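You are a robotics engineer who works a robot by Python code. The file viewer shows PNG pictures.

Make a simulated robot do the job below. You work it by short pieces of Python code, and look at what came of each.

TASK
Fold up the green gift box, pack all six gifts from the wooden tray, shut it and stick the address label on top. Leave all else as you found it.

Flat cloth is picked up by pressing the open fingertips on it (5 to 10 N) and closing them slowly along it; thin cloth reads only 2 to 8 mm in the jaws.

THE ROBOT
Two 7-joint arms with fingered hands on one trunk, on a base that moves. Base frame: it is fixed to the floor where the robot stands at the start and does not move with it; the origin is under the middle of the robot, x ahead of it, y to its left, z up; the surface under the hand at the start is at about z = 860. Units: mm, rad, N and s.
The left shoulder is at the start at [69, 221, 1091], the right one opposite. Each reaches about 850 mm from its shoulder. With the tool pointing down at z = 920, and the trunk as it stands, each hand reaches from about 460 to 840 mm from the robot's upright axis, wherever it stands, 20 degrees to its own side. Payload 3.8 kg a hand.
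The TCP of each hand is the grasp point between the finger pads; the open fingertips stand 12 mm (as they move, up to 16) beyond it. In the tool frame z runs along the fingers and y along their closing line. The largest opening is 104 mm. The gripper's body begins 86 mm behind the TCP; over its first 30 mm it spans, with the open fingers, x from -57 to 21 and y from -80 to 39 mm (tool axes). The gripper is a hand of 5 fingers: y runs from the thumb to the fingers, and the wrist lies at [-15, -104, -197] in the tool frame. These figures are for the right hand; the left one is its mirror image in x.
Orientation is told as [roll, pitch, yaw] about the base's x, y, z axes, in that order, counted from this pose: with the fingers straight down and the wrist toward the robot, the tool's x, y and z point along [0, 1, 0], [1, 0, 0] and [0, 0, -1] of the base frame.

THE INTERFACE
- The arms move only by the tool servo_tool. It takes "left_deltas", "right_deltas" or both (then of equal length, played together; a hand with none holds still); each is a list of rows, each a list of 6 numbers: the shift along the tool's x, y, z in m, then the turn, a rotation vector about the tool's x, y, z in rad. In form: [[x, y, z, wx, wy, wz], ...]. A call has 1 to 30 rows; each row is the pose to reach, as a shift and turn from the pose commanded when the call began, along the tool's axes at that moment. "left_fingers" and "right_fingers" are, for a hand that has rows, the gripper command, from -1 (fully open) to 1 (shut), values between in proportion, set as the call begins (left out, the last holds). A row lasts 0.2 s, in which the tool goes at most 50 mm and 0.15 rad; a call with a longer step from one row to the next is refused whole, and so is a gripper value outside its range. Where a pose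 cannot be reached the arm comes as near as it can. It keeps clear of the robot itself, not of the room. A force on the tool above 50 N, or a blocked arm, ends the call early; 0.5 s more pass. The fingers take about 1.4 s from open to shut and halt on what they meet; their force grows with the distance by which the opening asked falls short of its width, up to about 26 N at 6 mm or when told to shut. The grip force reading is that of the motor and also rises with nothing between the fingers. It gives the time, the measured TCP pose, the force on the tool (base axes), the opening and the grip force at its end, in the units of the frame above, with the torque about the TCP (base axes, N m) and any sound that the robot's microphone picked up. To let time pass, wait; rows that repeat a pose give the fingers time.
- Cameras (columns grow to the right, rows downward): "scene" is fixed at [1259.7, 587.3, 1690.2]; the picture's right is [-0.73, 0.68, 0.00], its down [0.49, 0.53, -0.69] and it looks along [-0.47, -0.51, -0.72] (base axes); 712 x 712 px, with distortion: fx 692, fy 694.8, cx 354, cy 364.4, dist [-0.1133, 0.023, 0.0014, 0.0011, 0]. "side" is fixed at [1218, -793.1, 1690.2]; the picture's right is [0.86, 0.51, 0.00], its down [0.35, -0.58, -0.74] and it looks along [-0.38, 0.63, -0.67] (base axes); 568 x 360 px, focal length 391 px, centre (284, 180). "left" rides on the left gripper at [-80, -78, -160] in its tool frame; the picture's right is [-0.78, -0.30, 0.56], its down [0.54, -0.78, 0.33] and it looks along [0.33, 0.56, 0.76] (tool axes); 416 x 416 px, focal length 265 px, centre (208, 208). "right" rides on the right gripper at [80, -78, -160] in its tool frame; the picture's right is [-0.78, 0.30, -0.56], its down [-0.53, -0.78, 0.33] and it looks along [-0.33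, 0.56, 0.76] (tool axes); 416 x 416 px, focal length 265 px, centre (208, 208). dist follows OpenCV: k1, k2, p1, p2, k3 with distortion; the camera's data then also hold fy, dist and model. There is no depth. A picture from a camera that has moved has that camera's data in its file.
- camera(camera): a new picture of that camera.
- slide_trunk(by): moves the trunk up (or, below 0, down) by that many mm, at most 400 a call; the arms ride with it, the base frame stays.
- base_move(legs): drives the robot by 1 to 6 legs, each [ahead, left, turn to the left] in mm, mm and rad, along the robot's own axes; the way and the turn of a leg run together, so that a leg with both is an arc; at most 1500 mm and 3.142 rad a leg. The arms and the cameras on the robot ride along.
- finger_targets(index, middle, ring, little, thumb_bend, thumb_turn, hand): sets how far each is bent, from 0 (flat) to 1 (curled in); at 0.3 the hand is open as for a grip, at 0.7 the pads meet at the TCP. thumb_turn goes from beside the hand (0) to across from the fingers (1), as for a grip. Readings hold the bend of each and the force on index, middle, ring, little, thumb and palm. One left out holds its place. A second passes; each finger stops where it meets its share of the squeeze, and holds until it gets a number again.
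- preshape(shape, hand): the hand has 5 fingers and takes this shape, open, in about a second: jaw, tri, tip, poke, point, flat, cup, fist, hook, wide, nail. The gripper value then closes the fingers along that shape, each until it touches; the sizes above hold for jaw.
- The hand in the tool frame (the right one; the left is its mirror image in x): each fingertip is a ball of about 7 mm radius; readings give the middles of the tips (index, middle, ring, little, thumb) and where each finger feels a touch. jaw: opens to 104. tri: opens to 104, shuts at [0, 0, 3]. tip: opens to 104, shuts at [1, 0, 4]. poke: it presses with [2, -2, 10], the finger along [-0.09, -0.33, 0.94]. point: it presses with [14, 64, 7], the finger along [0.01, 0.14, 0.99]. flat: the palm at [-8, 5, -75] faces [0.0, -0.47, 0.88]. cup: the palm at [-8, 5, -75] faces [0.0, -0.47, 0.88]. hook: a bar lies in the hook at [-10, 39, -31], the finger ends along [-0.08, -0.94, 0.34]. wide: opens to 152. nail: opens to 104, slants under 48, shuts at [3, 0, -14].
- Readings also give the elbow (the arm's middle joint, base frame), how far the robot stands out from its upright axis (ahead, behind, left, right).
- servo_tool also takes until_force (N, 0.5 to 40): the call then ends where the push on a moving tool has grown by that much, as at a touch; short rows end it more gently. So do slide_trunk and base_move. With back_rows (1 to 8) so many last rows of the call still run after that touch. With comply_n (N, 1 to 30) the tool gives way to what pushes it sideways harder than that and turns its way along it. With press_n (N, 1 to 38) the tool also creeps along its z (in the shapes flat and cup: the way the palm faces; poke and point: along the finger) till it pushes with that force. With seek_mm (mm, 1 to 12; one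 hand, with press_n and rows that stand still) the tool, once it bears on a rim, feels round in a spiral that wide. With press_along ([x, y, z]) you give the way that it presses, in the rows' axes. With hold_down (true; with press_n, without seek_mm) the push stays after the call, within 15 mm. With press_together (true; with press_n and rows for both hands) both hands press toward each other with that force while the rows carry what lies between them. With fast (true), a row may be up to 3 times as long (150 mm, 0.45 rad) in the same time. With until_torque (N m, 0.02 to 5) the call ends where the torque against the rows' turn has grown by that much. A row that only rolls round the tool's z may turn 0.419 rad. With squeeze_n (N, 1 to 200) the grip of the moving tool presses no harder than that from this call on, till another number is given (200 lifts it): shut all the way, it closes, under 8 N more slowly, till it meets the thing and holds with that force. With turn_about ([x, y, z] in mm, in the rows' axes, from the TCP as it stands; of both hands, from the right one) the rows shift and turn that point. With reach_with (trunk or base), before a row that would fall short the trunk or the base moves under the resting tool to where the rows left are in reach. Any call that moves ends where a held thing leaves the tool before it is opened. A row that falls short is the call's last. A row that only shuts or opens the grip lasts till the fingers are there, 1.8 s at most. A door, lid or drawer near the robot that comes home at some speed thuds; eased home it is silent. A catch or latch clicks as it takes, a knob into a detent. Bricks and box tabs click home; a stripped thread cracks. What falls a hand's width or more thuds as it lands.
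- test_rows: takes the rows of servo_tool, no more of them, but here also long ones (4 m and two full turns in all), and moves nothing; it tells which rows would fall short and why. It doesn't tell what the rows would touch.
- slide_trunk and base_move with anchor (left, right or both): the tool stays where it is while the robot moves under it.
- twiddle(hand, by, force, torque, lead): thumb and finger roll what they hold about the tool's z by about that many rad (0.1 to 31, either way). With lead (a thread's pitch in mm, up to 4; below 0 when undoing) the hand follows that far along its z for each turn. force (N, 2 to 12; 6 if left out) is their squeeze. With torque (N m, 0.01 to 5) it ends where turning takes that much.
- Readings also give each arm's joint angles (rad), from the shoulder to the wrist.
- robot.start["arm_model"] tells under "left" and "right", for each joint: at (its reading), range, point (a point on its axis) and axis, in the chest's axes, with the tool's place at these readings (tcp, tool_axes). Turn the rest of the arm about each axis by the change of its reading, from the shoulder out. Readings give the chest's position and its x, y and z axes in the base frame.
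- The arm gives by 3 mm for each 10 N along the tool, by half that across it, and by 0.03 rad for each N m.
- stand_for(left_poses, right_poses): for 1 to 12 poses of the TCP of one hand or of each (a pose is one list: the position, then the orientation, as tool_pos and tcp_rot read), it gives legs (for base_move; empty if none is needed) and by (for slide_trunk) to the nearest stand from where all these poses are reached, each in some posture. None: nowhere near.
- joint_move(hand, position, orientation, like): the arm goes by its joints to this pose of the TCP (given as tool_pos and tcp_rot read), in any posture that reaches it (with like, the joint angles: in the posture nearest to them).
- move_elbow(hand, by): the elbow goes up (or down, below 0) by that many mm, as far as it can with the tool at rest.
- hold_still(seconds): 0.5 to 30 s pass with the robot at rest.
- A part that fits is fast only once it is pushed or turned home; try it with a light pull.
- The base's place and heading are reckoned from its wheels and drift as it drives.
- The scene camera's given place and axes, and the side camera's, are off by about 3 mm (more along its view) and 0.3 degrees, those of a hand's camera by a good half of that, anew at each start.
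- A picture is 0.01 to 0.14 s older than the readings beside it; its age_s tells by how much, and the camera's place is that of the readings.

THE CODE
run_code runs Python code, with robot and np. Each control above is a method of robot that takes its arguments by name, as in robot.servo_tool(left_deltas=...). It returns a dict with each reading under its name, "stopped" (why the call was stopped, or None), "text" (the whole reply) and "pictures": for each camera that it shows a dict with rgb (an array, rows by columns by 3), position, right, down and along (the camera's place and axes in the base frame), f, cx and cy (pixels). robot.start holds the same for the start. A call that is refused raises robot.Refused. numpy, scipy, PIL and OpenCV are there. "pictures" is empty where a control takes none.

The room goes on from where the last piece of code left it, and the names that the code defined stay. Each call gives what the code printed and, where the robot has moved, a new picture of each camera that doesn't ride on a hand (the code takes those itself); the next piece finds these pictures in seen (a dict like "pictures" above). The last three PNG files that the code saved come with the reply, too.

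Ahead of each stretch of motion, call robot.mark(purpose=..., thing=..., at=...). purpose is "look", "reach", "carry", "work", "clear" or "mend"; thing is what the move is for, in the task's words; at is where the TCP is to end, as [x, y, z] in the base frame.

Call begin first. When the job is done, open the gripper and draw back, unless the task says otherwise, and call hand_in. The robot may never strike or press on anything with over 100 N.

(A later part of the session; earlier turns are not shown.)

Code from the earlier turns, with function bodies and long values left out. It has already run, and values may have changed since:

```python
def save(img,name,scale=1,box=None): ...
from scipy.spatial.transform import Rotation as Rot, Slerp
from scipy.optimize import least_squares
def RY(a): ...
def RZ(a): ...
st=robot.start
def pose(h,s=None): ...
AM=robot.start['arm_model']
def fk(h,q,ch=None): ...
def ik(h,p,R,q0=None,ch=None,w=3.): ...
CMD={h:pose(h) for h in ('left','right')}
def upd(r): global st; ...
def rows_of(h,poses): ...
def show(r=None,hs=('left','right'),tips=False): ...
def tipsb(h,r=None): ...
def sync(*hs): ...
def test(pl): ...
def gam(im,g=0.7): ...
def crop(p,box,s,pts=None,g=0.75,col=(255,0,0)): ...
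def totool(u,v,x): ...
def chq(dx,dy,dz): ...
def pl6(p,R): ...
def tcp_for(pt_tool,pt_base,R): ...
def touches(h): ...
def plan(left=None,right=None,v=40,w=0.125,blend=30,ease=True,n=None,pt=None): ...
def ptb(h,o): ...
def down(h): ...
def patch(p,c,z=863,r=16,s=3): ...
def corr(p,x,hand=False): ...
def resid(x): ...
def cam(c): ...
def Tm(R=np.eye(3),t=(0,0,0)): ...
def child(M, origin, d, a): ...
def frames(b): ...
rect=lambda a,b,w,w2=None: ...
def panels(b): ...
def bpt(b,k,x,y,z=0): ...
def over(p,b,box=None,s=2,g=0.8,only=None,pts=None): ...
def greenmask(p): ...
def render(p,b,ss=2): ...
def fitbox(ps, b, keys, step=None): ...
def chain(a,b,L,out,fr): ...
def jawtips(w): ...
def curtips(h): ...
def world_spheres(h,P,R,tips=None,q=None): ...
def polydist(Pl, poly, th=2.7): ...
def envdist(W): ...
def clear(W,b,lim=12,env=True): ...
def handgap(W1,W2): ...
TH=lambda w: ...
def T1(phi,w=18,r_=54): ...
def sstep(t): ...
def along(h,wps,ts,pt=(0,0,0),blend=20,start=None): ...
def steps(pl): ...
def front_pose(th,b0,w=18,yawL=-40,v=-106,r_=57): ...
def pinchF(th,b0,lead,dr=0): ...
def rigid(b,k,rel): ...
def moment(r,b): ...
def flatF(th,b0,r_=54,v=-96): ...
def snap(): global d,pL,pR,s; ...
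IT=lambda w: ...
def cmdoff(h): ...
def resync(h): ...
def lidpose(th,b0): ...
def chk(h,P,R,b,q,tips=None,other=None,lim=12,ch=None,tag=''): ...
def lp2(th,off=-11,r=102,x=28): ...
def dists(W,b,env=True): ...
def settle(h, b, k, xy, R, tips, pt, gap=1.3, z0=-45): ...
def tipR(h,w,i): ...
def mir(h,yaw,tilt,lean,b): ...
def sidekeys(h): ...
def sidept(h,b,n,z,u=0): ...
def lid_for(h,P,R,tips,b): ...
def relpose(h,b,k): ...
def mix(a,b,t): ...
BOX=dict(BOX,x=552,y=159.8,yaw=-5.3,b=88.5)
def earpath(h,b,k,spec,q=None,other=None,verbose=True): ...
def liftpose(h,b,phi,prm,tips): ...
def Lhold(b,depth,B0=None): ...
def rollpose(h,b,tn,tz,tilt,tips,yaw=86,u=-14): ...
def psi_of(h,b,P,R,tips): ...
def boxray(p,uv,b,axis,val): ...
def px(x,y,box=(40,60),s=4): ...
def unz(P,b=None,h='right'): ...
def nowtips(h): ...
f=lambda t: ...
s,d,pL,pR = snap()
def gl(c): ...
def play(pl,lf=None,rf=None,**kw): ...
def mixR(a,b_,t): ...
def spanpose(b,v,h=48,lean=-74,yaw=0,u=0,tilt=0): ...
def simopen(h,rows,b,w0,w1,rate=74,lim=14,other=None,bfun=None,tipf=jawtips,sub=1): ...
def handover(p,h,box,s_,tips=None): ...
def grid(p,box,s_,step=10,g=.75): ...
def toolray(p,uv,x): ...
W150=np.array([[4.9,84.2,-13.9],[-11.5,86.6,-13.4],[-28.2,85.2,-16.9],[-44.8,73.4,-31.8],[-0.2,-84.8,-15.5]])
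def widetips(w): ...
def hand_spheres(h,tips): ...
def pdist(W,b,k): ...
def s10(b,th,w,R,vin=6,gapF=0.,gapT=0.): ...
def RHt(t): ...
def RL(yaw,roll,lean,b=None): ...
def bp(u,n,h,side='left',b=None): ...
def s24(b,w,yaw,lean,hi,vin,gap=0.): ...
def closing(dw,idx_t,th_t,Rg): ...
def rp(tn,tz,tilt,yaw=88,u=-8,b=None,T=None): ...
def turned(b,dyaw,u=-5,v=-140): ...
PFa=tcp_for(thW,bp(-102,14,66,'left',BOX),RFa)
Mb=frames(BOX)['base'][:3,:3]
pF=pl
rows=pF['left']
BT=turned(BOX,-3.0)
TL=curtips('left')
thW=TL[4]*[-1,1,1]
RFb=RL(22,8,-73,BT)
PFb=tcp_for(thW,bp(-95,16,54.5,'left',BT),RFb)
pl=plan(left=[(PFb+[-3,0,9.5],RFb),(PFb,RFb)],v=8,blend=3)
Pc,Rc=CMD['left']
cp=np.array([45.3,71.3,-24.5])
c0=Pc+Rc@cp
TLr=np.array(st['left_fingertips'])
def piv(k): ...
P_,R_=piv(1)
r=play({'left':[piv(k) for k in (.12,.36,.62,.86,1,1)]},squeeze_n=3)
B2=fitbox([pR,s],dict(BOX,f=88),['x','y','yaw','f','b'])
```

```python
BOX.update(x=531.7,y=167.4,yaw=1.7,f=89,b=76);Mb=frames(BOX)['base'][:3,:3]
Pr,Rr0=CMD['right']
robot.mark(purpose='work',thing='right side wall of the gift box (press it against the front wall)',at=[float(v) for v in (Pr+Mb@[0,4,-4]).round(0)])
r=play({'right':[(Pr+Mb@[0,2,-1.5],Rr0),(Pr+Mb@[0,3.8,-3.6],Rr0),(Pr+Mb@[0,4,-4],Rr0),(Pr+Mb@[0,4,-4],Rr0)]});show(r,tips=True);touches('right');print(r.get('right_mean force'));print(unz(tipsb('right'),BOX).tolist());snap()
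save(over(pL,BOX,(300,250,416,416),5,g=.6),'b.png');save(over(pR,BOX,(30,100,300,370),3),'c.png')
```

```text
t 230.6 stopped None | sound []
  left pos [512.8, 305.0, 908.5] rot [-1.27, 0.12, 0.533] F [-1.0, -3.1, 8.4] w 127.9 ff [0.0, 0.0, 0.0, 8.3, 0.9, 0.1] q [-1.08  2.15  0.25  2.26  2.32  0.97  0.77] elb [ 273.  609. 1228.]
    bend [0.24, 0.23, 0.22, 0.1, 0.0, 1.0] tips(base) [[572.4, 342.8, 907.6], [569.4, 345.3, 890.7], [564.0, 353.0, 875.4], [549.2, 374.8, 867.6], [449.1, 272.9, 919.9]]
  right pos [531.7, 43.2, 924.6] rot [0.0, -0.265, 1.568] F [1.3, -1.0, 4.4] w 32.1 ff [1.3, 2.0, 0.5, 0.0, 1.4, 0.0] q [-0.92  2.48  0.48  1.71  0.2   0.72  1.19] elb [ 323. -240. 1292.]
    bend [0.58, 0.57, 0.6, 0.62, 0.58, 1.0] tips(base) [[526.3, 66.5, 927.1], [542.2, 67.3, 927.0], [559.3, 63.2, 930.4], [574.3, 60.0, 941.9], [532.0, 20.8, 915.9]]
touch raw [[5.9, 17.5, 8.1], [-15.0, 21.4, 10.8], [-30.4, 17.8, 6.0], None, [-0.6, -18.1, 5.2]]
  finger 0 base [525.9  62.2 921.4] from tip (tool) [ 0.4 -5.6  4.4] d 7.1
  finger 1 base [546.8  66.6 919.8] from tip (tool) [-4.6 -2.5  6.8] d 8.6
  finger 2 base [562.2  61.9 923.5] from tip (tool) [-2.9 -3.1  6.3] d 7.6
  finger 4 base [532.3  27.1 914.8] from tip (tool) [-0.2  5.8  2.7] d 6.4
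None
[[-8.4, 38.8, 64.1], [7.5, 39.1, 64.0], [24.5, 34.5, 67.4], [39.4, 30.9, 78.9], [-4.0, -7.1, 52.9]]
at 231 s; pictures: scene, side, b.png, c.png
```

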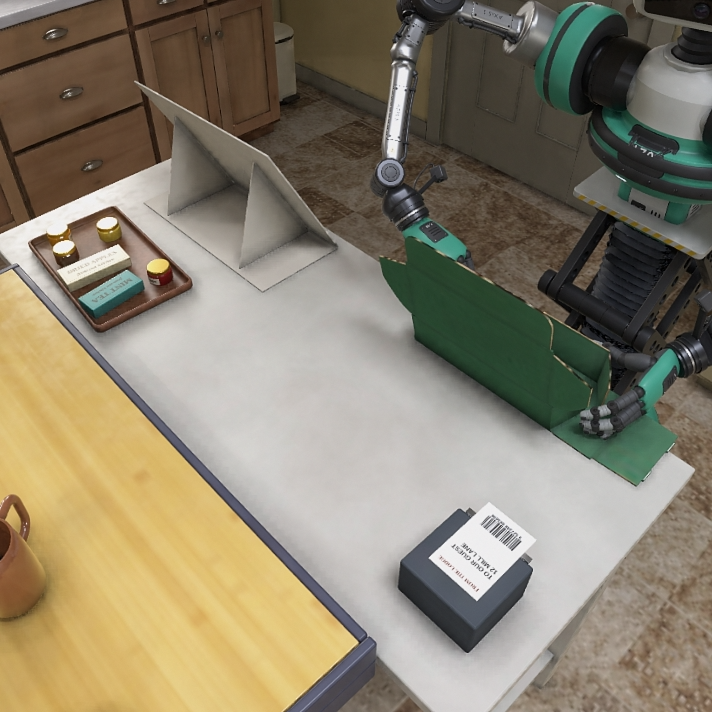

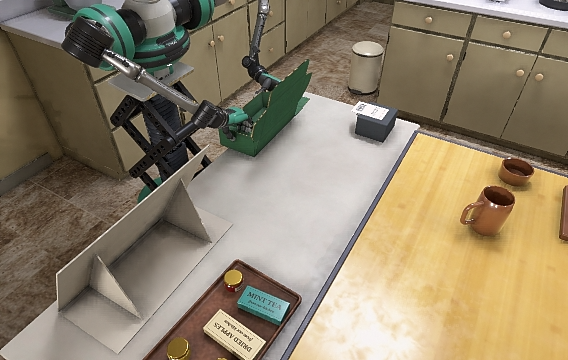

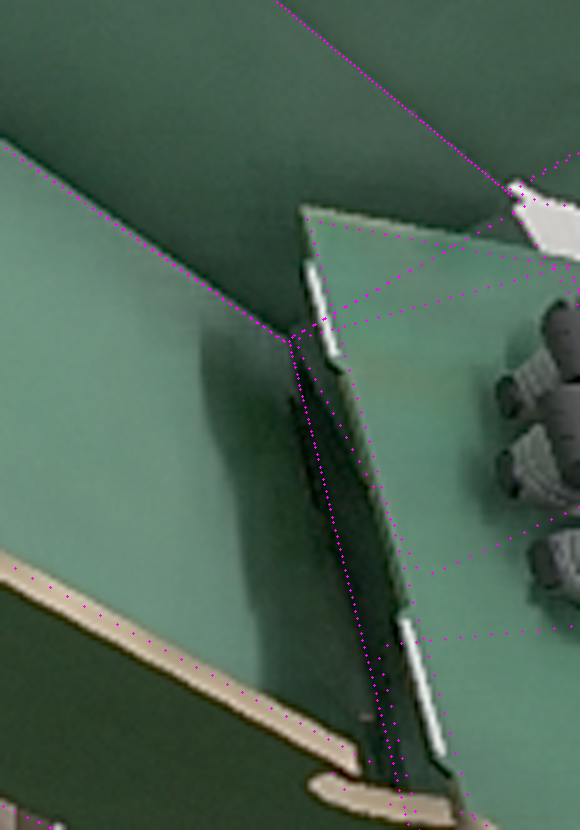

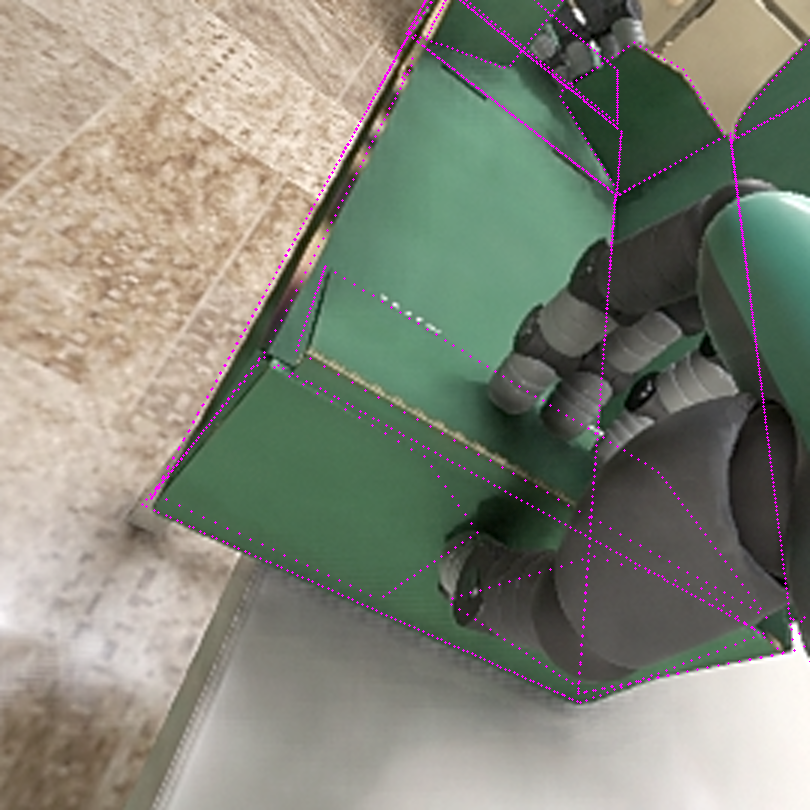

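```python
Pr,Rr0=CMD['right'];t_=(Pr+Mb@[0,2,-1.8],Rr0)
r=play({'right':[(Pr+Mb@[0,1.2,-1],Rr0),t_,t_,t_]});show(r,tips=True);touches('right');print([l for l in r['text'].split('\n') if 'mean' in l]);print(unz(tipsb('right'),BOX).tolist());snap()
B2=fitbox([pR,s],dict(BOX),['x','y','yaw','f','b'])
save(over(pL,B2,(300,250,416,416),5,g=.45),'b.png');save(over(pR,B2,(30,100,300,370),3),'c.png')
```

```text
t 231.9 stopped None | sound []
  left pos [513.5, 304.8, 908.6] rot [-1.27, 0.118, 0.533] F [-0.8, -1.7, 8.2] w 128.1 ff [0.1, 0.0, 0.1, 8.6, 1.1, 0.0] q [-1.08  2.15  0.24  2.26  2.32  0.97  0.77] elb [ 271.  610. 1226.]
    bend [0.24, 0.23, 0.22, 0.1, 0.0, 1.0] tips(base) [[573.1, 342.6, 907.8], [570.2, 345.1, 891.0], [564.8, 352.8, 875.6], [549.0, 377.7, 868.3], [450.0, 274.5, 919.0]]
  right pos [530.8, 42.7, 921.7] rot [0.0, -0.265, 1.568] F [1.2, -3.5, 6.9] w 31.0 ff [4.5, 1.1, 0.2, 0.0, 5.6, 0.0] q [-0.92  2.48  0.48  1.71  0.21  0.71  1.19] elb [ 324. -241. 1291.]
    bend [0.59, 0.56, 0.6, 0.62, 0.58, 1.0] tips(base) [[525.3, 63.4, 923.7], [541.3, 67.3, 924.5], [558.4, 62.7, 927.5], [573.4, 59.5, 939.0], [531.1, 20.3, 913.0]]
touch raw [[5.7, 17.9, 7.1], [-13.9, 22.3, 12.0], None, None, [-0.3, -19.1, 4.7]]
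  finger 0 base [525.2  61.9 919.5] from tip (tool) [ 0.1 -2.6  3.6] d 4.4
  finger 1 base [544.8  67.3 916. ] from tip (tool) [-3.5 -2.2  8.3] d 9.3
  finger 4 base [531.1  25.5 912.2] from tip (tool) [0.1 4.8 2.2] d 5.3
['left_mean force: [-1.08, -1.75, 8.83]', 'right_mean force: [0.8, -3.32, 6.11]']
[[-9.5, 35.8, 60.7], [6.6, 39.1, 61.5], [23.5, 34.1, 64.5], [38.5, 30.4, 76.0], [-4.9, -7.5, 50.0]]
{'x': 533.0, 'y': 168.0, 'yaw': 1.7, 'f': 89.7, 'b': 76.3} 4295
at 232 s; pictures: scene, side, b.png, c.png
```

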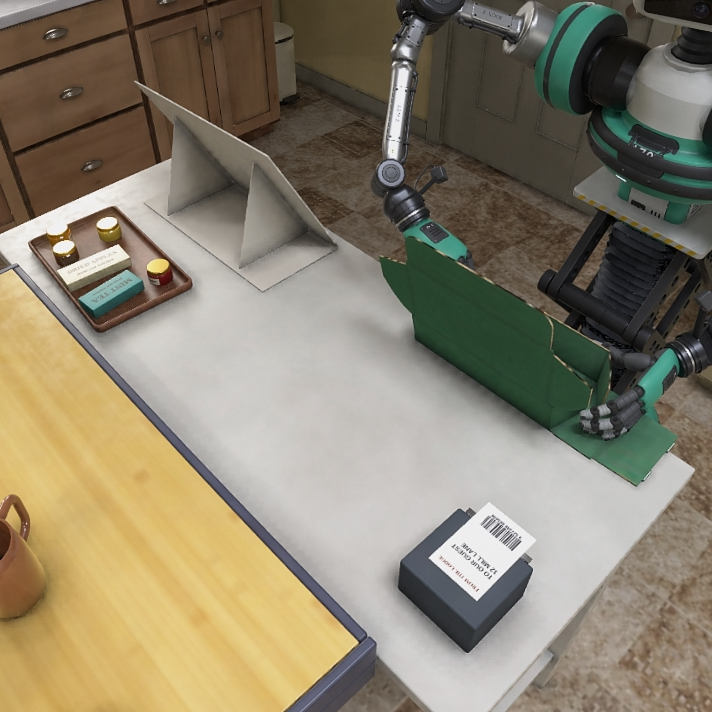

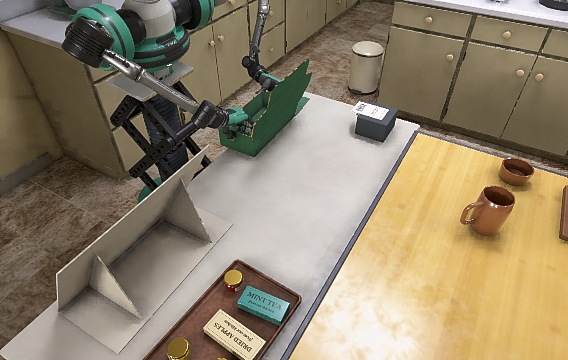

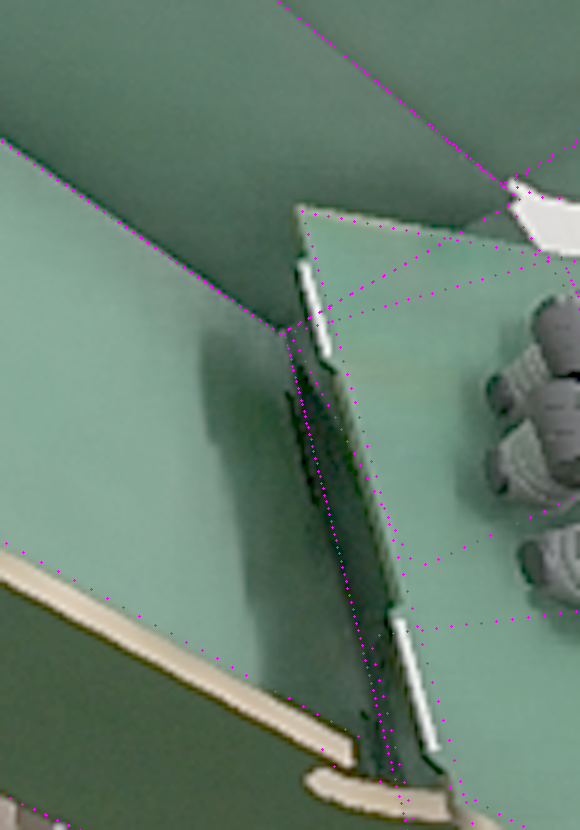

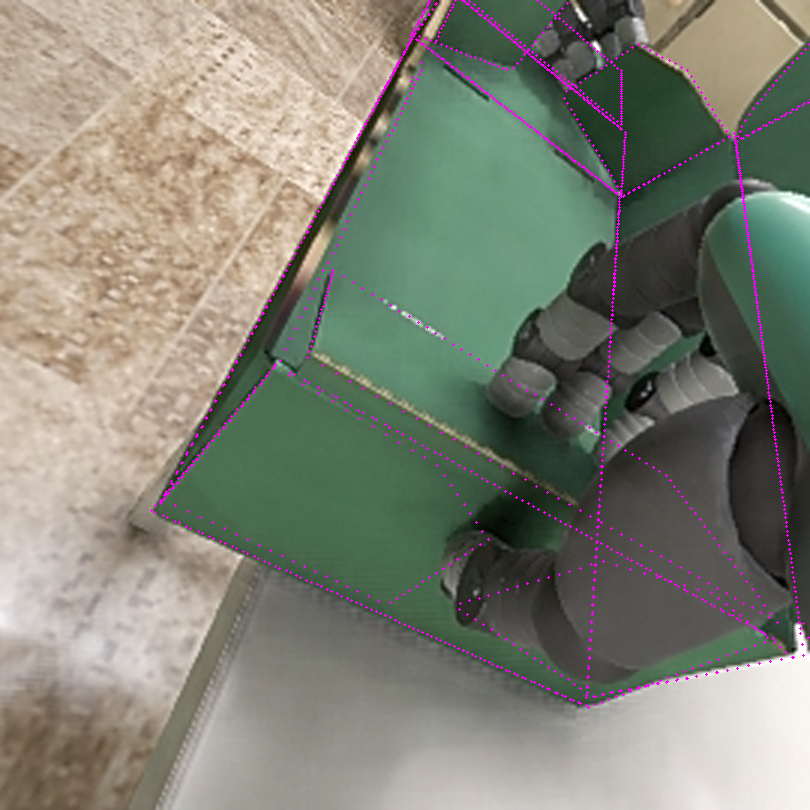

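```python
BOX.update(x=532.5,y=168,yaw=1.7,f=89.5,b=76.2);Mb=frames(BOX)['base'][:3,:3]
qb=np.array([0.69,0.48,-0.32,0.96,1.98,-1.32,-0.61])
for yaw,lean in ((-44,-58),(-50,-55),(-50,-48),(-56,-48)):
    P_,R_,roll,U=s24(BOX,150,yaw,lean,47,12,gap=1);print('--',yaw,lean,'roll',round(roll,1),U[[0,1,4]].tolist());chk('left',P_,R_,BOX,qb,W150,None,lim=14)
    T=W150*[-1,1,1];c=P_+R_@T[4]
    for dy,dr in ((-6,-1),):
        R2=RZ(dy)@RY(dr)@R_;P2=tcp_for(T[4],c,R2);print(unz(T@R2.T+P2,BOX,'left')[[0,1]].tolist());chk('left',P2,R2,dict(BOX,b=90),qb,W150,None,lim=14)
```

```text
-- -44 -58 roll -12.7 [[93.5, 14.5, 47.0], [103.2, 12.3, 33.7], [-21.7, -102.4, 6.5]]
 [557. 343. 880.] ik 0.0 0.0 m 0.45 [ 0.64  0.6  -0.36  1.06  1.98 -1.52 -0.59]  | thumb-il:-1 idx-back:2 thumb-table:2 idx-bl:4 idx-wl:8 lit-table:9 idx-lid:10 palm-table:10
[[79.9, 25.8, 49.1], [90.0, 24.7, 35.9]]
 [550. 337. 881.] ik 0.0 0.0 m 0.36 [ 0.7   0.57 -0.4   1.    1.97 -1.61 -0.65]  | thumb-il:-1 idx-back:1 thumb-table:2 idx-bl:6 idx-wl:8 idx-lid:9 lit-table:11 mid-back:11 palm-table:13
-- -50 -55 roll -12.8 [[92.5, 14.5, 47.0], [102.8, 12.8, 34.1], [-9.7, -113.9, 6.5]]
 [562. 349. 880.] ik 0.0 0.0 m 0.35 [ 0.75  0.57 -0.41  0.93  1.94 -1.62 -0.68]  | thumb-il:-1 idx-back:2 thumb-table:2 idx-bl:3 idx-wl:7 idx-lid:9 lit-table:11
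[[77.8, 24.4, 48.8], [88.5, 23.8, 36.2]]
 [554. 345. 881.] ik 0.0 0.0 m 0.27 [ 0.81  0.54 -0.45  0.87  1.92 -1.71 -0.74]  | idx-back:-1 thumb-il:-1 thumb-table:2 idx-bl:5 idx-lid:8 idx-wl:8 mid-back:10 lit-table:13
-- -50 -48 roll -12.9 [[94.5, 14.5, 47.0], [105.9, 11.6, 35.3], [-7.5, -114.2, 6.5]]
 [565. 350. 879.] ik 0.0 0.0 m 0.45 [ 0.7   0.62 -0.4   1.07  1.9  -1.53 -0.68]  | thumb-il:-1 idx-back:2 thumb-table:2 idx-bl:3 idx-wl:5 idx-lid:8
[[79.8, 24.4, 48.8], [91.6, 22.7, 37.4]]
 [557. 346. 879.] ik 0.0 0.0 m 0.36 [ 0.75  0.59 -0.43  1.02  1.89 -1.61 -0.74]  | thumb-il:-1 idx-back:1 thumb-table:2 idx-bl:5 idx-wl:6 idx-lid:7 mid-back:13
-- -56 -48 roll -12.9 [[93.0, 14.5, 47.0], [104.7, 12.8, 35.3], [5.1, -124.1, 6.5]]
 [570. 356. 879.] ik 0.0 0.0 m 0.32 [ 0.83  0.56 -0.45  0.88  1.88 -1.66 -0.78]  | thumb-il:-1 idx-back:2 thumb-table:2 idx-bl:4 idx-wl:5 idx-lid:8
[[77.3, 22.8, 48.6], [89.3, 22.4, 37.1]]
 [562. 352. 879.] ik 0.0 0.0 m 0.24 [ 0.88  0.53 -0.49  0.83  1.86 -1.74 -0.85]  | idx-back:-1 thumb-il:-1 thumb-table:2 idx-bl:5 idx-wl:6 idx-lid:7 mid-back:11
at 232 s; pictures: none, as the robot has not moved
```

```python
P24,R24,roll,U=s24(BOX,150,-52,-50,47,12,gap=2.5);print(U.tolist())
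Pc,Rc=CMD['left']
wps=[(Pc+Mb@[-5,3,14],Rc),(Pc+Mb@[-4,50,24],mixR(Rc,R24,.12)),(Pc+Mb@[14,84,22],mixR(Rc,R24,.4)),(P24+Mb@[-4,42,26],mixR(Rc,R24,.78)),(P24+Mb@[7,16,11],mixR(Rc,R24,.98)),(P24+Mb@[1,0,5],R24),(P24+[0,0,-6],R24)]
pl=plan(left=wps,v=25,w=.125,blend=5);pl['left'][0]=(Pc+Mb@[-3,1,10],Rc);pl['left'].append(pl['left'][-1]);steps(pl)
simopen('left',pl['left'],BOX,128,150,rate=108,tipf=widetips,lim=8);test(pl);p24=pl
```

```text
[[95.0, 14.5, 47.0], [106.2, 12.4, 35.0], [117.4, 4.9, 24.4], [128.1, -17.2, 18.7], [-2.5, -117.6, 6.5]]
left max step 24.0 0.12
1 w150 [512. 307. 915.] ik 0.0 0.0 m 0.1 [-1.02  2.12  0.21  2.28  2.33  0.94  0.77]  | lit-ol:2 lit-sl:2 thumb-front:2 lit-il:4 thumb-fl:4 lit-table:5
2 w150 [509. 326. 923.] ik 0.0 0.0 m 0.22 [-0.89  2.07  0.08  2.27  2.18  0.85  0.85]  | 
3 w150 [509. 349. 928.] ik 0.0 0.0 m 0.27 [-0.75  2.07 -0.07  2.21  1.95  0.79  1.02]  | 
4 w150 [513. 364. 929.] ik 0.0 0.0 m 0.37 [-0.72  2.12 -0.12  2.12  1.73  0.8   1.21]  | 
5 w150 [518. 374. 928.] ik 0.0 0.0 m 0.35 [-0.75  2.19 -0.13  2.01  1.56  0.85  1.36]  | 
6 w150 [523. 383. 928.] ik 0.0 0.0 m 0.29 [-0.8   2.25 -0.13  1.9   1.41  0.93  1.47]  | 
7 w150 [528. 391. 926.] ik 0.0 0.0 m 0.23 [-0.86  2.31 -0.11  1.79  1.3   1.01  1.55]  | 
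8 w150 [536. 392. 921.] ik 0.0 0.0 m 0.17 [-0.94  2.36 -0.07  1.67  1.23  1.09  1.59]  | 
9 w150 [544. 392. 916.] ik 0.0 0.0 m 0.11 [-1.01  2.42 -0.04  1.54  1.16  1.17  1.63]  | 
10 w150 [551. 393. 912.] ik 0.0 0.0 m 0.03 [-1.09  2.48 -0.01  1.41  1.1   1.25  1.65]  | 
11 w150 [559. 394. 907.] ik 4.1 0.02 m 0.0 [-1.12  2.52 -0.    1.32  1.04  1.29  1.66]  | 
12 w150 [565. 388. 901.] ik 10.6 0.06 m 0.0 [-1.12  2.54  0.04  1.29  0.94  1.28  1.65]  | 
13 w150 [570. 377. 895.] ik 16.8 0.09 m 0.0 [-1.12  2.54  0.11  1.27  0.82  1.24  1.65]  | 
14 w150 [573. 364. 888.] ik 22.5 0.12 m 0.0 [-1.12  2.54  0.18  1.27  0.71  1.2   1.65]  | 
15 w150 [568. 352. 880.] ik 24.2 0.13 m 0.0 [-1.12  2.54  0.2   1.31  0.69  1.16  1.63]  | thumb-il:0 thumb-table:3 idx-back:4 idx-bl:5 idx-wl:6
16 w150 [567. 352. 873.] ik 26.5 0.14 m 0.0 [-1.12  2.54  0.2   1.32  0.7   1.14  1.61]  | thumb-il:-7 thumb-table:-4 idx-back:5 idx-bl:6
17 w150 [567. 352. 873.] ik 26.5 0.14 m 0.0 [-1.12  2.54  0.2   1.32  0.7   1.14  1.61]  | thumb-il:-7 thumb-table:-4 idx-back:5 idx-bl:6
17 rows: left hand would fall short: row 12, 13, 14, 15, 16, 17 (row 12: joint 1, 2 at its end (1 is at the shoulder); short by 9.0 mm and 0.105 rad; another posture of the arm reaches the last pose; with reach_with the robot looks for a place from which the rows are in reach)
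left fingertips at the last pose, as now bent (base frame): [[609.0, 300.0, 895.0], [619.0, 303.0, 882.0], [632.0, 310.0, 872.0], [655.0, 330.0, 876.0], [526.0, 409.0, 861.0]]
at 232 s; pictures: scene, side
```

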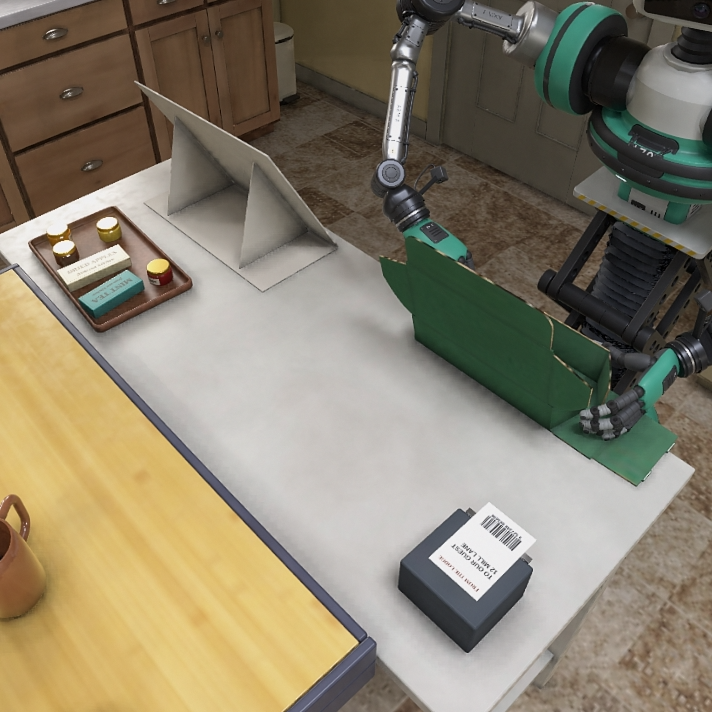

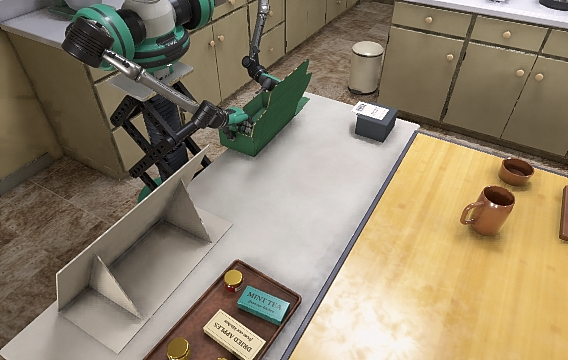

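```python
def swivel(h,P,R,q,dz,n=12,ch=None):
    rg=np.array(AM[h]['range']);lo=rg[:,0]+.02;hi=rg[:,1]-.02;z0=fk(h,q,ch)[2][3][2];out=[]
    for z in np.linspace(z0,z0+dz,n*4+1)[1:]:
        q1=q.copy()
        def f(x):
            a,b_,pt=fk(h,x,ch);return np.r_[a-P,200*Rot.from_matrix(b_@R.T).as_rotvec(),.3*(pt[3][2]-z),1.0*(x-q1)]
        q=least_squares(f,np.clip(q,lo+1e-3,hi-1e-3),bounds=(lo,hi),max_nfev=40).x;out.append((round(fk(h,q,ch)[2][3][2]),q.round(2).tolist()))
    return out[3::4]
q=np.array(st['left_joint angles']);qs=[]
for P,R in p24['left'][:8]:q=ik('left',P,R,q)[0];qs.append(q)
for i in (2,3,5):
    print('row',i+1)
    for o in swivel('left',*p24['left'][i],qs[i],-220,8):print('  ',o)
rev=[pF['left'][i] for i in (13,12,11,10,9,8)]
test({'left':p24['left'][:2]+rev+plan(left=[(P24+Mb@[-4,42,26],mixR(Rc,R24,.85)),(P24,R24)])['left'][-6:]})
```

```text
row 3
   (1230, [-0.73, 1.9, -0.03, 2.21, 1.92, 0.64, 0.94])
   (1203, [-0.73, 1.75, 0.03, 2.21, 1.9, 0.52, 0.86])
   (1175, [-0.92, 1.61, 0.28, 2.21, 1.91, 0.4, 0.76])
   (1170, [-1.13, 1.58, 0.5, 2.21, 1.91, 0.37, 0.74])
   (1120, [-0.53, 1.36, -0.02, 2.21, 2.08, 0.18, 0.43])
   (1093, [-0.52, 1.23, 0.03, 2.21, 2.56, 0.1, -0.12])
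   (1079, [-0.51, 1.17, 0.03, 2.2, 2.84, 0.08, -0.45])
   (1070, [-0.5, 1.13, 0.02, 2.2, 2.84, 0.07, -0.48])
row 4
   (1241, [-0.68, 1.94, -0.08, 2.12, 1.64, 0.63, 1.18])
   (1214, [-0.65, 1.79, -0.04, 2.12, 1.56, 0.5, 1.17])
   (1186, [-0.63, 1.65, 0.0, 2.12, 1.45, 0.37, 1.19])
   (1159, [-0.55, 1.52, -0.02, 2.12, 1.3, 0.26, 1.26])
   (1131, [-0.54, 1.4, 0.03, 2.12, 1.01, 0.15, 1.48])
   (1104, [-0.52, 1.28, 0.06, 2.12, 0.18, 0.09, 2.24])
   (1082, [-0.5, 1.18, 0.08, 2.11, -0.62, 0.11, 2.98])
   (1071, [-0.48, 1.14, 0.07, 2.1, -0.65, 0.14, 2.98])
row 6
   (1251, [-0.77, 2.04, -0.02, 1.9, 1.21, 0.74, 1.53])
   (1223, [-0.78, 1.88, 0.09, 1.9, 1.01, 0.61, 1.64])
   (1196, [-0.89, 1.74, 0.28, 1.9, 0.78, 0.51, 1.79])
   (1179, [-1.13, 1.66, 0.57, 1.91, 0.62, 0.47, 1.9])
   (1178, [-1.13, 1.65, 0.57, 1.91, 0.6, 0.46, 1.91])
   (1177, [-1.13, 1.64, 0.58, 1.92, 0.59, 0.45, 1.92])
   (1176, [-1.13, 1.63, 0.58, 1.93, 0.57, 0.44, 1.93])
   (1175, [-1.13, 1.62, 0.59, 1.94, 0.56, 0.43, 1.94])
14 rows: left hand would fall short: row 11, 12, 13, 14 (row 11: joint 1, 2 at its end (1 is at the shoulder); short by 5.0 mm and 0.087 rad; another posture of the arm reaches the last pose; with reach_with the robot looks for a place from which the rows are in reach)
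left fingertips at the last pose, as now bent (base frame): [[609.0, 300.0, 901.0], [619.0, 303.0, 888.0], [632.0, 310.0, 878.0], [655.0, 330.0, 882.0], [526.0, 409.0, 867.0]]
at 232 s; pictures: scene, side
```

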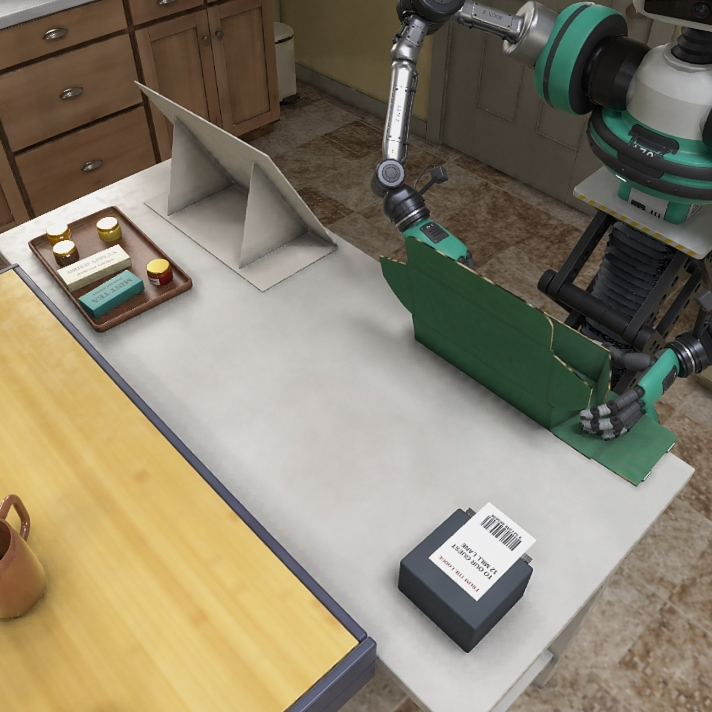

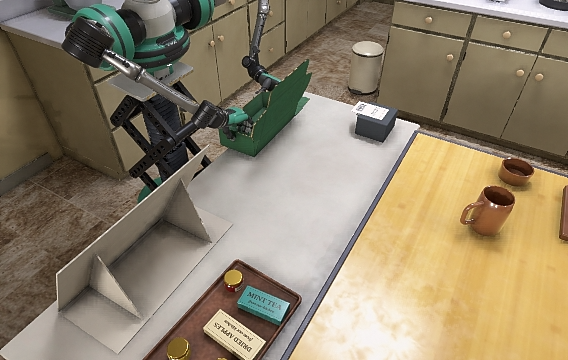

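```python
a3,a4=p24['left'][2],p24['left'][3];best=[]
for f_ in (.2,.3,.4,.5,.6):
    P=a3[0]*(1-f_)+a4[0]*f_;R=mixR(a3[1],a4[1],f_)
    o=swivel('left',P,R,ik('left',P,R,qs[2])[0],-230,8);print(f_,o[4:])
```

```text
0.2 [(1116, [-0.54, 1.33, 0.01, 2.19, 1.97, 0.14, 0.52]), (1087, [-0.52, 1.21, 0.05, 2.19, 2.82, 0.05, -0.41]), (1078, [-0.51, 1.17, 0.04, 2.18, 2.84, 0.04, -0.46]), (1069, [-0.5, 1.13, 0.02, 2.18, 2.84, 0.03, -0.49])]
0.3 [(1116, [-0.54, 1.34, 0.02, 2.18, 1.85, 0.13, 0.63]), (1089, [-0.52, 1.21, 0.05, 2.18, 2.72, 0.03, -0.31]), (1079, [-0.51, 1.17, 0.04, 2.18, 2.84, 0.02, -0.46]), (1070, [-0.5, 1.13, 0.03, 2.17, 2.84, 0.01, -0.49])]
0.4 [(1117, [-0.54, 1.34, 0.02, 2.17, 1.72, 0.12, 0.76]), (1090, [-0.52, 1.22, 0.05, 2.17, 2.35, 0.02, 0.06]), (1080, [-0.51, 1.18, 0.04, 2.17, 2.84, 0.0, -0.46]), (1031, [-0.47, 0.95, 0.12, 2.17, 1.44, -0.24, 0.81])]
0.5 [(1119, [-0.54, 1.34, 0.03, 2.17, 1.58, 0.11, 0.9]), (1090, [-0.52, 1.22, 0.06, 2.17, 1.51, -0.0, 0.9]), (1061, [-0.5, 1.09, 0.09, 2.17, 1.56, -0.12, 0.77]), (1032, [-0.47, 0.95, 0.13, 2.17, 1.5, -0.24, 0.74])]
0.6 [(1120, [-0.54, 1.35, 0.03, 2.16, 1.43, 0.11, 1.06]), (1093, [-0.52, 1.23, 0.06, 2.16, 0.36, 0.02, 2.05]), (1079, [-0.5, 1.17, 0.06, 2.14, -0.61, 0.05, 2.98]), (1068, [-0.49, 1.12, 0.05, 2.13, -0.65, 0.07, 2.98])]
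at 232 s; pictures: none, as the robot has not moved
```

```python
f_=.47;PX=(a3[0]*(1-f_)+a4[0]*f_,mixR(a3[1],a4[1],f_))
robot.mark(purpose='reach',thing='back wall of the gift box',at=[float(v) for v in P24.round(0)])
r=play({'left':p24['left'][:3]+[PX]},lf=-1,squeeze_n=26);show(r)
if not r['stopped']:
    r=upd(robot.move_elbow(hand='left',by=-240));show(r);print(r['text'][:300])
snap();print(resync('left'))
B2=fitbox([pR,s],dict(BOX),['x','y','yaw','f','b'])
save(over(pR,B2,(30,100,300,370),3),'c.png')
```

```text
t 233.2 stopped None | sound []
  left pos [510.6, 356.7, 928.3] rot [-1.257, 0.059, 0.353] F [-0.3, 0.4, -0.5] w 151.8 ff [0.0, 0.0, 0.0, 0.0, 0.0, 0.1] q [-0.71  1.97 -0.07  2.17  1.81  0.69  1.06] elb [ 212.  641. 1246.]
  right pos [529.9, 45.6, 923.2] rot [0.002, -0.265, 1.568] F [-0.2, -1.4, 5.0] w 32.1 ff [4.2, 1.1, 0.4, 0.0, 3.7, 0.0] q [-0.93  2.48  0.49  1.71  0.21  0.71  1.19] elb [ 324. -238. 1292.]
t 234.4 stopped None | sound []
  left pos [510.8, 355.3, 928.4] rot [-1.258, 0.06, 0.354] F [0.2, 0.1, -0.2] w 151.8 ff [0.0, 0.0, 0.0, 0.1, 0.1, 0.1] q [-0.62  1.58  0.    2.18  1.7   0.33  0.92] elb [ 134.  663. 1167.]
  right pos [529.9, 45.5, 923.0] rot [0.002, -0.265, 1.568] F [0.1, -2.9, 5.5] w 31.3 ff [4.6, 1.5, 0.3, 0.0, 5.0, 0.1] q [-0.92  2.48  0.48  1.72  0.21  0.71  1.19] elb [ 323. -234. 1292.]
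t: 234.4
left_tool_pos: [510.8, 355.3, 928.4]
left_tcp_rot: [-1.258, 0.06, 0.354]
left_ft_force: [0.2, 0.1, -0.2]
left_ft_torque: [-0.04, -0.03, 0.01]
left_grip_width: 151.8
left_grip_force: 0.1
left_shape: wide
left_bend: [0.14, 0.16, 0.12, 0.0, 0.0, 1.0]
left_finger forces: [0.0, 0.0, 0.0, 0.1, 0.
[-0.3  0.9 -0.3]
{'x': 533.0, 'y': 169.2, 'yaw': 1.7, 'f': 88.0, 'b': 76.4} 4440
at 234 s; pictures: scene, side, c.png
```

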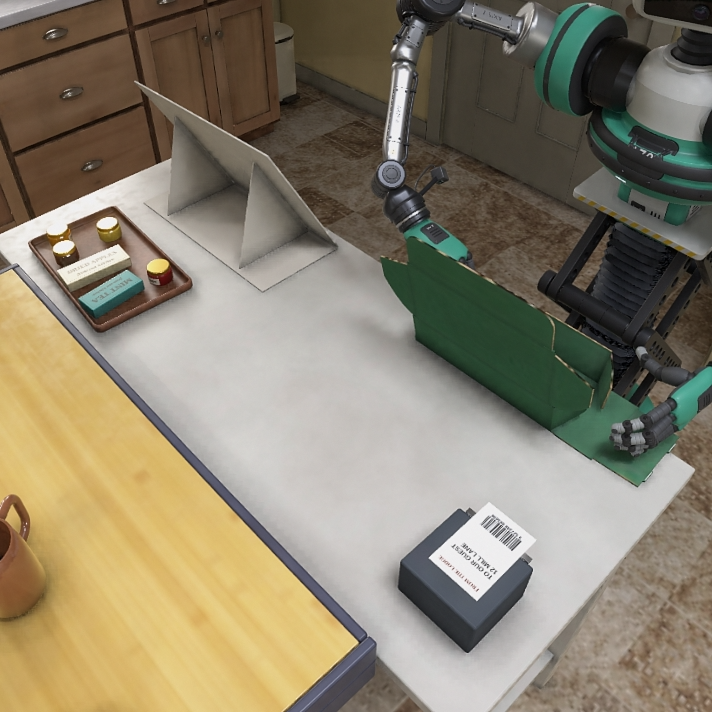

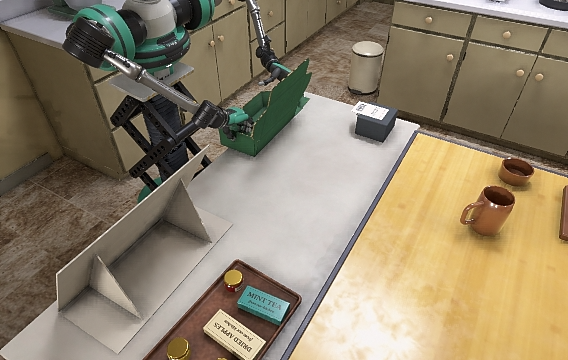

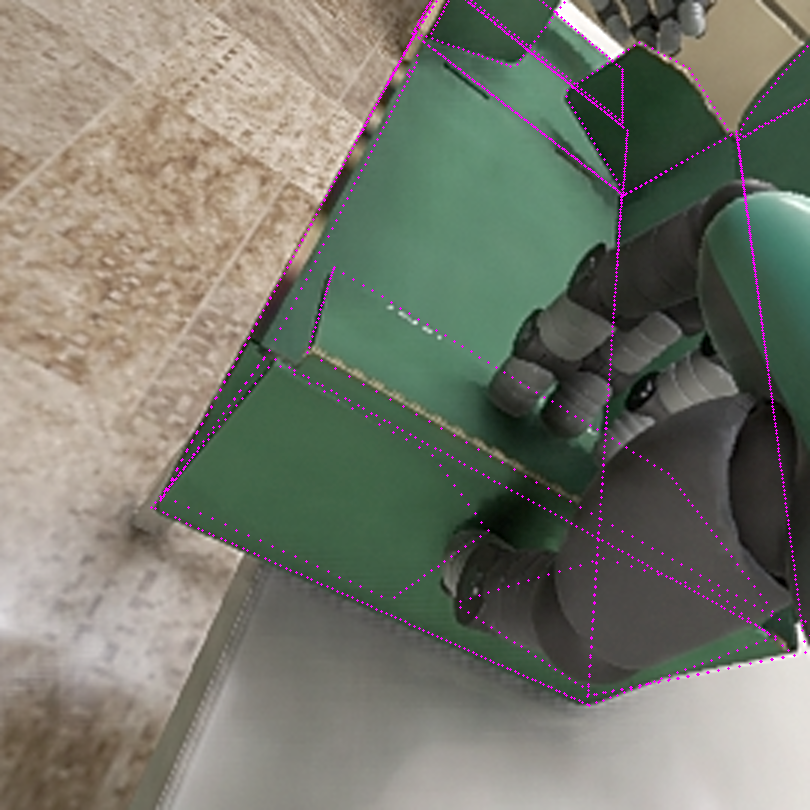

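```python
print(r['text'][-600:])
BOX.update(x=533,y=169.2,yaw=1.7,f=87,b=76.3)
P24,R24,roll,U=s24(BOX,150,-52,-50,47,12,gap=2.5)
Pc,Rc=CMD['left']
wps=[(Pc+Mb@[16,34,0],mixR(Rc,R24,.3)),(P24+Mb@[-4,42,26],mixR(Rc,R24,.75)),(P24+Mb@[7,16,11],mixR(Rc,R24,.98)),(P24+Mb@[1,0,5],R24),(P24+[0,0,-6],R24)]
pl=plan(left=wps,v=25,w=.125,blend=5);test(pl)
# joint-space line to the low-elbow posture at a free pose
qn=np.array(st['left_joint angles'])
for nm_,(P,R) in (('same',CMD['left']),('mid',wps[1])):
    qt=ik('left',P,R,np.array([-.3,.8,0,2.1,1.6,-.5,.7]) if nm_=='same' else qb)[0];print(nm_,qt.round(2))
    for t in np.linspace(0,1,7):
        q=qn*(1-t)+qt*t;a,b_,_=fk('left',q);print('  ',a.round(0),round(np.degrees(Rot.from_matrix(b_@Rc.T).magnitude())),clear(world_spheres('left',a,b_,W150,q),BOX,25))
```

```text
0.3, 0.0, 5.0, 0.1]
right_fingertips: [[6.0, 22.6, 4.1], [-11.4, 23.9, 4.4], [-27.5, 20.9, -0.3], [-42.6, 20.9, -12.3], [-0.4, -23.9, 2.5]]
right_touch: [[6.8, 18.3, 6.6], [-14.4, 22.0, 11.2], [-27.5, 16.0, 5.6], -, [-0.2, -18.0, 4.2]]
right_joint angles: [-0.916, 2.48, 0.485, 1.716, 0.206, 0.71, 1.194]
right_elbow: [323.3, -234.0, 1292.0]
trunk travel left (down, up): [-263.0, 193.0]
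robot x, y, heading: [73.3, 150.8, -0.005]
stands out: [524.0, 374.0, 579.0, 469.0]
chest position: [68.9, 152.2, 1190.0]
chest axes: [[0.9951, -0.0033, -0.0992], [0.0034, 1.0, 0.0003], [0.0992, -0.0006, 0.9951]]
13 rows: every row is in reach
left fingertips at the last pose, as now bent (base frame): [[623.0, 298.0, 905.0], [632.0, 301.0, 891.0], [645.0, 308.0, 881.0], [663.0, 330.0, 880.0], [524.0, 426.0, 864.0]]
same [-0.44  0.76  0.18  2.18  1.42 -0.4   0.72]
   [511. 356. 928.] 0 lit-il:21 lit-table:24
   [511. 355. 930.] 0 lit-il:23
   [511. 355. 931.] 1 lit-il:25
   [512. 356. 932.] 1 
   [512. 356. 932.] 1 
   [511. 356. 930.] 0 lit-il:24
   [511. 356. 928.] 0 lit-il:21 lit-table:24
mid [ 0.52  0.74 -0.23  1.22  2.02 -1.42 -0.48]
   [511. 356. 928.] 0 lit-il:21 lit-table:24
   [546. 417. 900.] 12 lit-table:10 ring-table:17 palm-table:23
   [564. 460. 879.] 20 ring-table:9 mid-table:10 thumb-il:19 idx-table:23 lit-table:24
   [571. 476. 864.] 24 mid-table:2 idx-table:7 thumb-il:14 thumb-table:14 ring-table:15
   [572. 464. 862.] 30 ring-table:-7 mid-table:-6 idx-table:4 lit-table:8 thumb-table:11 thumb-il:17
   [569. 433. 875.] 39 lit-table:-6 ring-table:-2 mid-table:9 palm-table:10 thumb-il:15 thumb-table:16 idx-table:23
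   [563. 395. 905.] 55
at 234 s; pictures: scene, side
```

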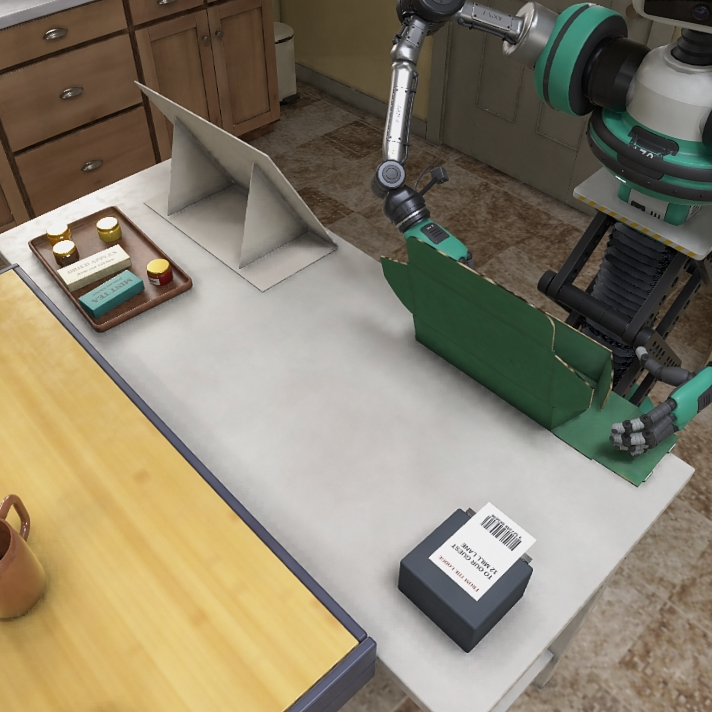

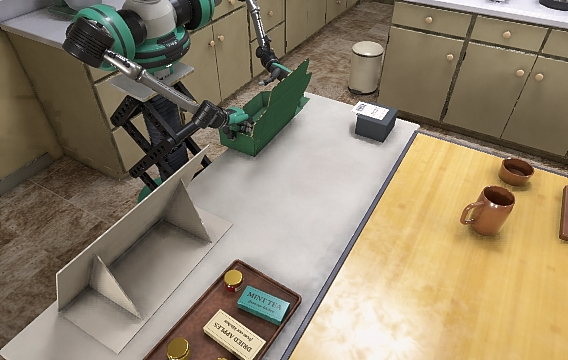

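```python
T=W150*[-1,1,1];c=P24+[0,0,-6]+R24@T[4]
pv=[]
for k in (.5,1,1.3):
    R2=RZ(-6*k)@RY(-1*k)@R24;pv.append((tcp_for(T[4],c,R2),R2))
test({'left':pl['left']+pv})
simopen('left',pl['left'],BOX,150,150,tipf=widetips,lim=8);p24=pl
```

```text
16 rows: every row is in reach
left fingertips at the last pose, as now bent (base frame): [[603.0, 286.0, 907.0], [614.0, 288.0, 894.0], [628.0, 292.0, 884.0], [649.0, 312.0, 883.0], [523.0, 425.0, 864.0]]
1 w150 [513. 361. 928.] ik 0.0 0.0 m 0.35 [-0.62  1.67 -0.02  2.14  1.52  0.39  1.13]  | 
2 w150 [517. 371. 928.] ik 0.0 0.0 m 0.44 [-0.68  1.84 -0.02  2.05  1.33  0.54  1.37]  | 
3 w150 [522. 382. 928.] ik 0.0 0.0 m 0.39 [-0.74  1.97 -0.01  1.94  1.18  0.68  1.53]  | 
4 w150 [527. 391. 927.] ik 0.0 0.0 m 0.31 [-0.81  2.07  0.01  1.82  1.08  0.81  1.63]  | 
5 w150 [535. 392. 922.] ik 0.0 0.0 m 0.21 [-0.91  2.16  0.07  1.7   1.01  0.92  1.67]  | 
6 w150 [543. 393. 917.] ik 0.0 0.0 m 0.12 [-1.    2.24  0.11  1.57  0.95  1.02  1.7 ]  | 
7 w150 [551. 394. 912.] ik 0.0 0.0 m 0.04 [-1.08  2.32  0.15  1.44  0.9   1.12  1.72]  | 
8 w150 [559. 395. 907.] ik 2.2 0.01 m 0.0 [-1.12  2.52 -0.    1.32  1.05  1.3   1.66]  | 
9 w150 [565. 390. 902.] ik 9.0 0.05 m 0.0 [-1.12  2.54  0.04  1.28  0.95  1.29  1.66]  | 
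10 w150 [570. 379. 895.] ik 15.3 0.08 m 0.0 [-1.12  2.54  0.11  1.26  0.82  1.25  1.65]  | 
11 w150 [573. 366. 889.] ik 21.2 0.12 m 0.0 [-1.12  2.54  0.18  1.26  0.71  1.21  1.65]  | 
12 w150 [569. 353. 880.] ik 22.8 0.12 m 0.0 [-1.12  2.54  0.2   1.3   0.69  1.17  1.63]  | thumb-il:1 thumb-table:3 idx-back:4 idx-bl:5 idx-wl:6
13 w150 [568. 353. 873.] ik 25.1 0.14 m 0.0 [-1.12  2.54  0.2   1.32  0.7   1.15  1.61]  | thumb-il:-7 thumb-table:-4 idx-back:5 idx-bl:6
at 234 s; pictures: scene, side
```

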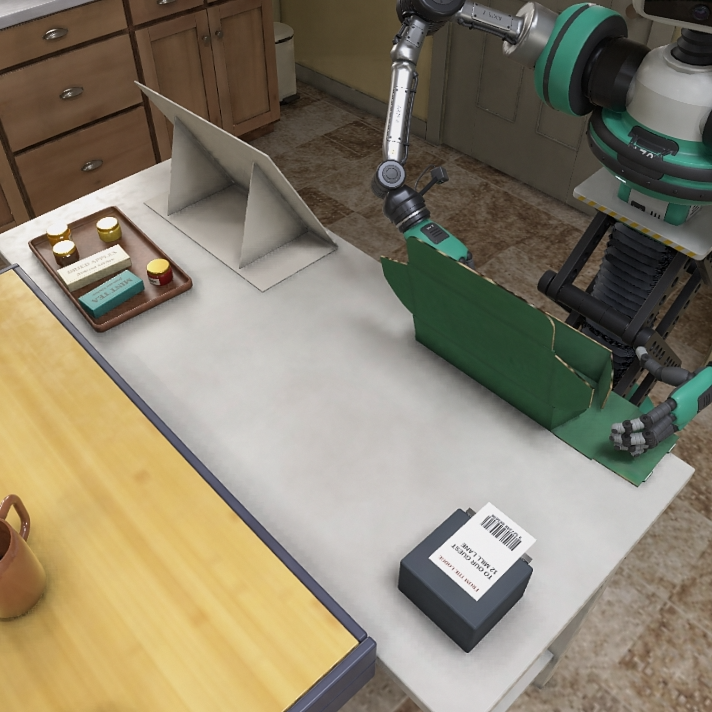

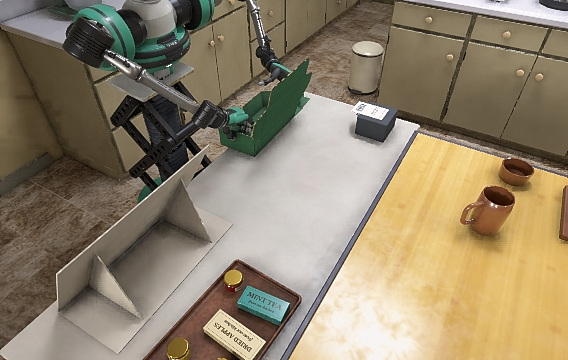

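```python
rows=p24['left']
r=play({'left':rows[:9]});show(r);print((pose('left')[0]-CMD['left'][0]).round(1))
q=np.array(r['left_joint angles']);rg=np.array(AM['left']['range']);m_=np.min(np.minimum(q-rg[:,0],rg[:,1]-q));print(m_)
if not r['stopped'] and m_>.25 and np.linalg.norm(pose('left')[0]-CMD['left'][0])<5:
    r=play({'left':rows[9:]+[rows[-1]]});show(r,tips=True);touches('left')
snap();B2=fitbox([pR,s],dict(BOX),['x','y','yaw','f','b']);print(unz(tipsb('right'),B2).tolist(),unz(tipsb('left'),B2,'left').tolist())
save(over(pL,B2,None,2),'b.png');save(over(pR,B2,(30,100,300,370),3),'c.png')
```

```text
t 237.2 stopped None | sound []
  left pos [564.5, 388.0, 902.9] rot [-0.976, -0.207, -0.625] F [-0.2, 0.1, 0.3] w 151.8 ff [0.0, 0.0, 0.0, 0.0, 0.1, 0.0] q [ 0.79  0.94 -0.82  1.16 -0.71  1.28  2.48] elb [ 245.  594. 1055.]
  right pos [530.0, 45.6, 922.7] rot [0.002, -0.265, 1.568] F [-0.8, -1.5, 4.5] w 31.7 ff [3.0, 1.3, 0.6, 0.1, 4.1, 0.1] q [-0.92  2.48  0.48  1.72  0.2   0.71  1.2 ] elb [ 323. -234. 1292.]
[-0.5 -1.7  1.1]
0.5239699999999998
t 238.7 stopped None | sound []
  left pos [568.5, 353.7, 875.0] rot [-0.869, -0.212, -0.884] F [0.7, 1.5, 4.9] w 151.8 ff [0.0, 0.1, 0.1, 0.1, 5.1, 0.0] q [ 0.94  0.75 -0.91  0.96 -0.85  1.45  2.34] elb [ 294.  555. 1050.]
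    bend [0.14, 0.16, 0.12, 0.0, 0.0, 1.0] tips(base) [[622.3, 298.7, 906.3], [633.0, 301.7, 892.1], [646.4, 308.1, 882.8], [664.1, 330.8, 881.6], [523.3, 425.8, 868.2]]
  right pos [531.9, 45.2, 922.7] rot [0.002, -0.263, 1.568] F [0.3, -1.8, 4.3] w 31.7 ff [2.6, 1.2, 0.4, 0.0, 3.3, 0.0] q [-0.92  2.48  0.48  1.72  0.2   0.71  1.2 ] elb [ 323. -237. 1292.]
    bend [0.59, 0.57, 0.6, 0.62, 0.58, 1.0] tips(base) [[526.0, 68.1, 924.6], [543.4, 69.4, 924.6], [559.5, 65.2, 928.4], [574.6, 62.1, 939.9], [532.2, 22.8, 914.1]]
touch raw [None, None, None, None, [1.8, -84.5, -12.4]]
  finger 4 base [523.5 425.4 863.7] from tip (tool) [ 3.3 -0.5  3. ] d 4.5
{'x': 532.2, 'y': 169.4, 'yaw': 1.6, 'f': 84.7, 'b': 76.5} 4319
[[-9.1, 38.4, 61.6], [8.4, 39.2, 61.6], [24.3, 34.6, 65.4], [39.4, 31.0, 76.9], [-4.1, -7.1, 51.1]] [[93.7, 12.7, 43.3], [104.5, 10.1, 29.1], [118.1, 4.0, 19.8], [136.4, -18.1, 18.6], [-1.7, -117.1, 5.2]]
at 239 s; pictures: scene, side, b.png, c.png
```

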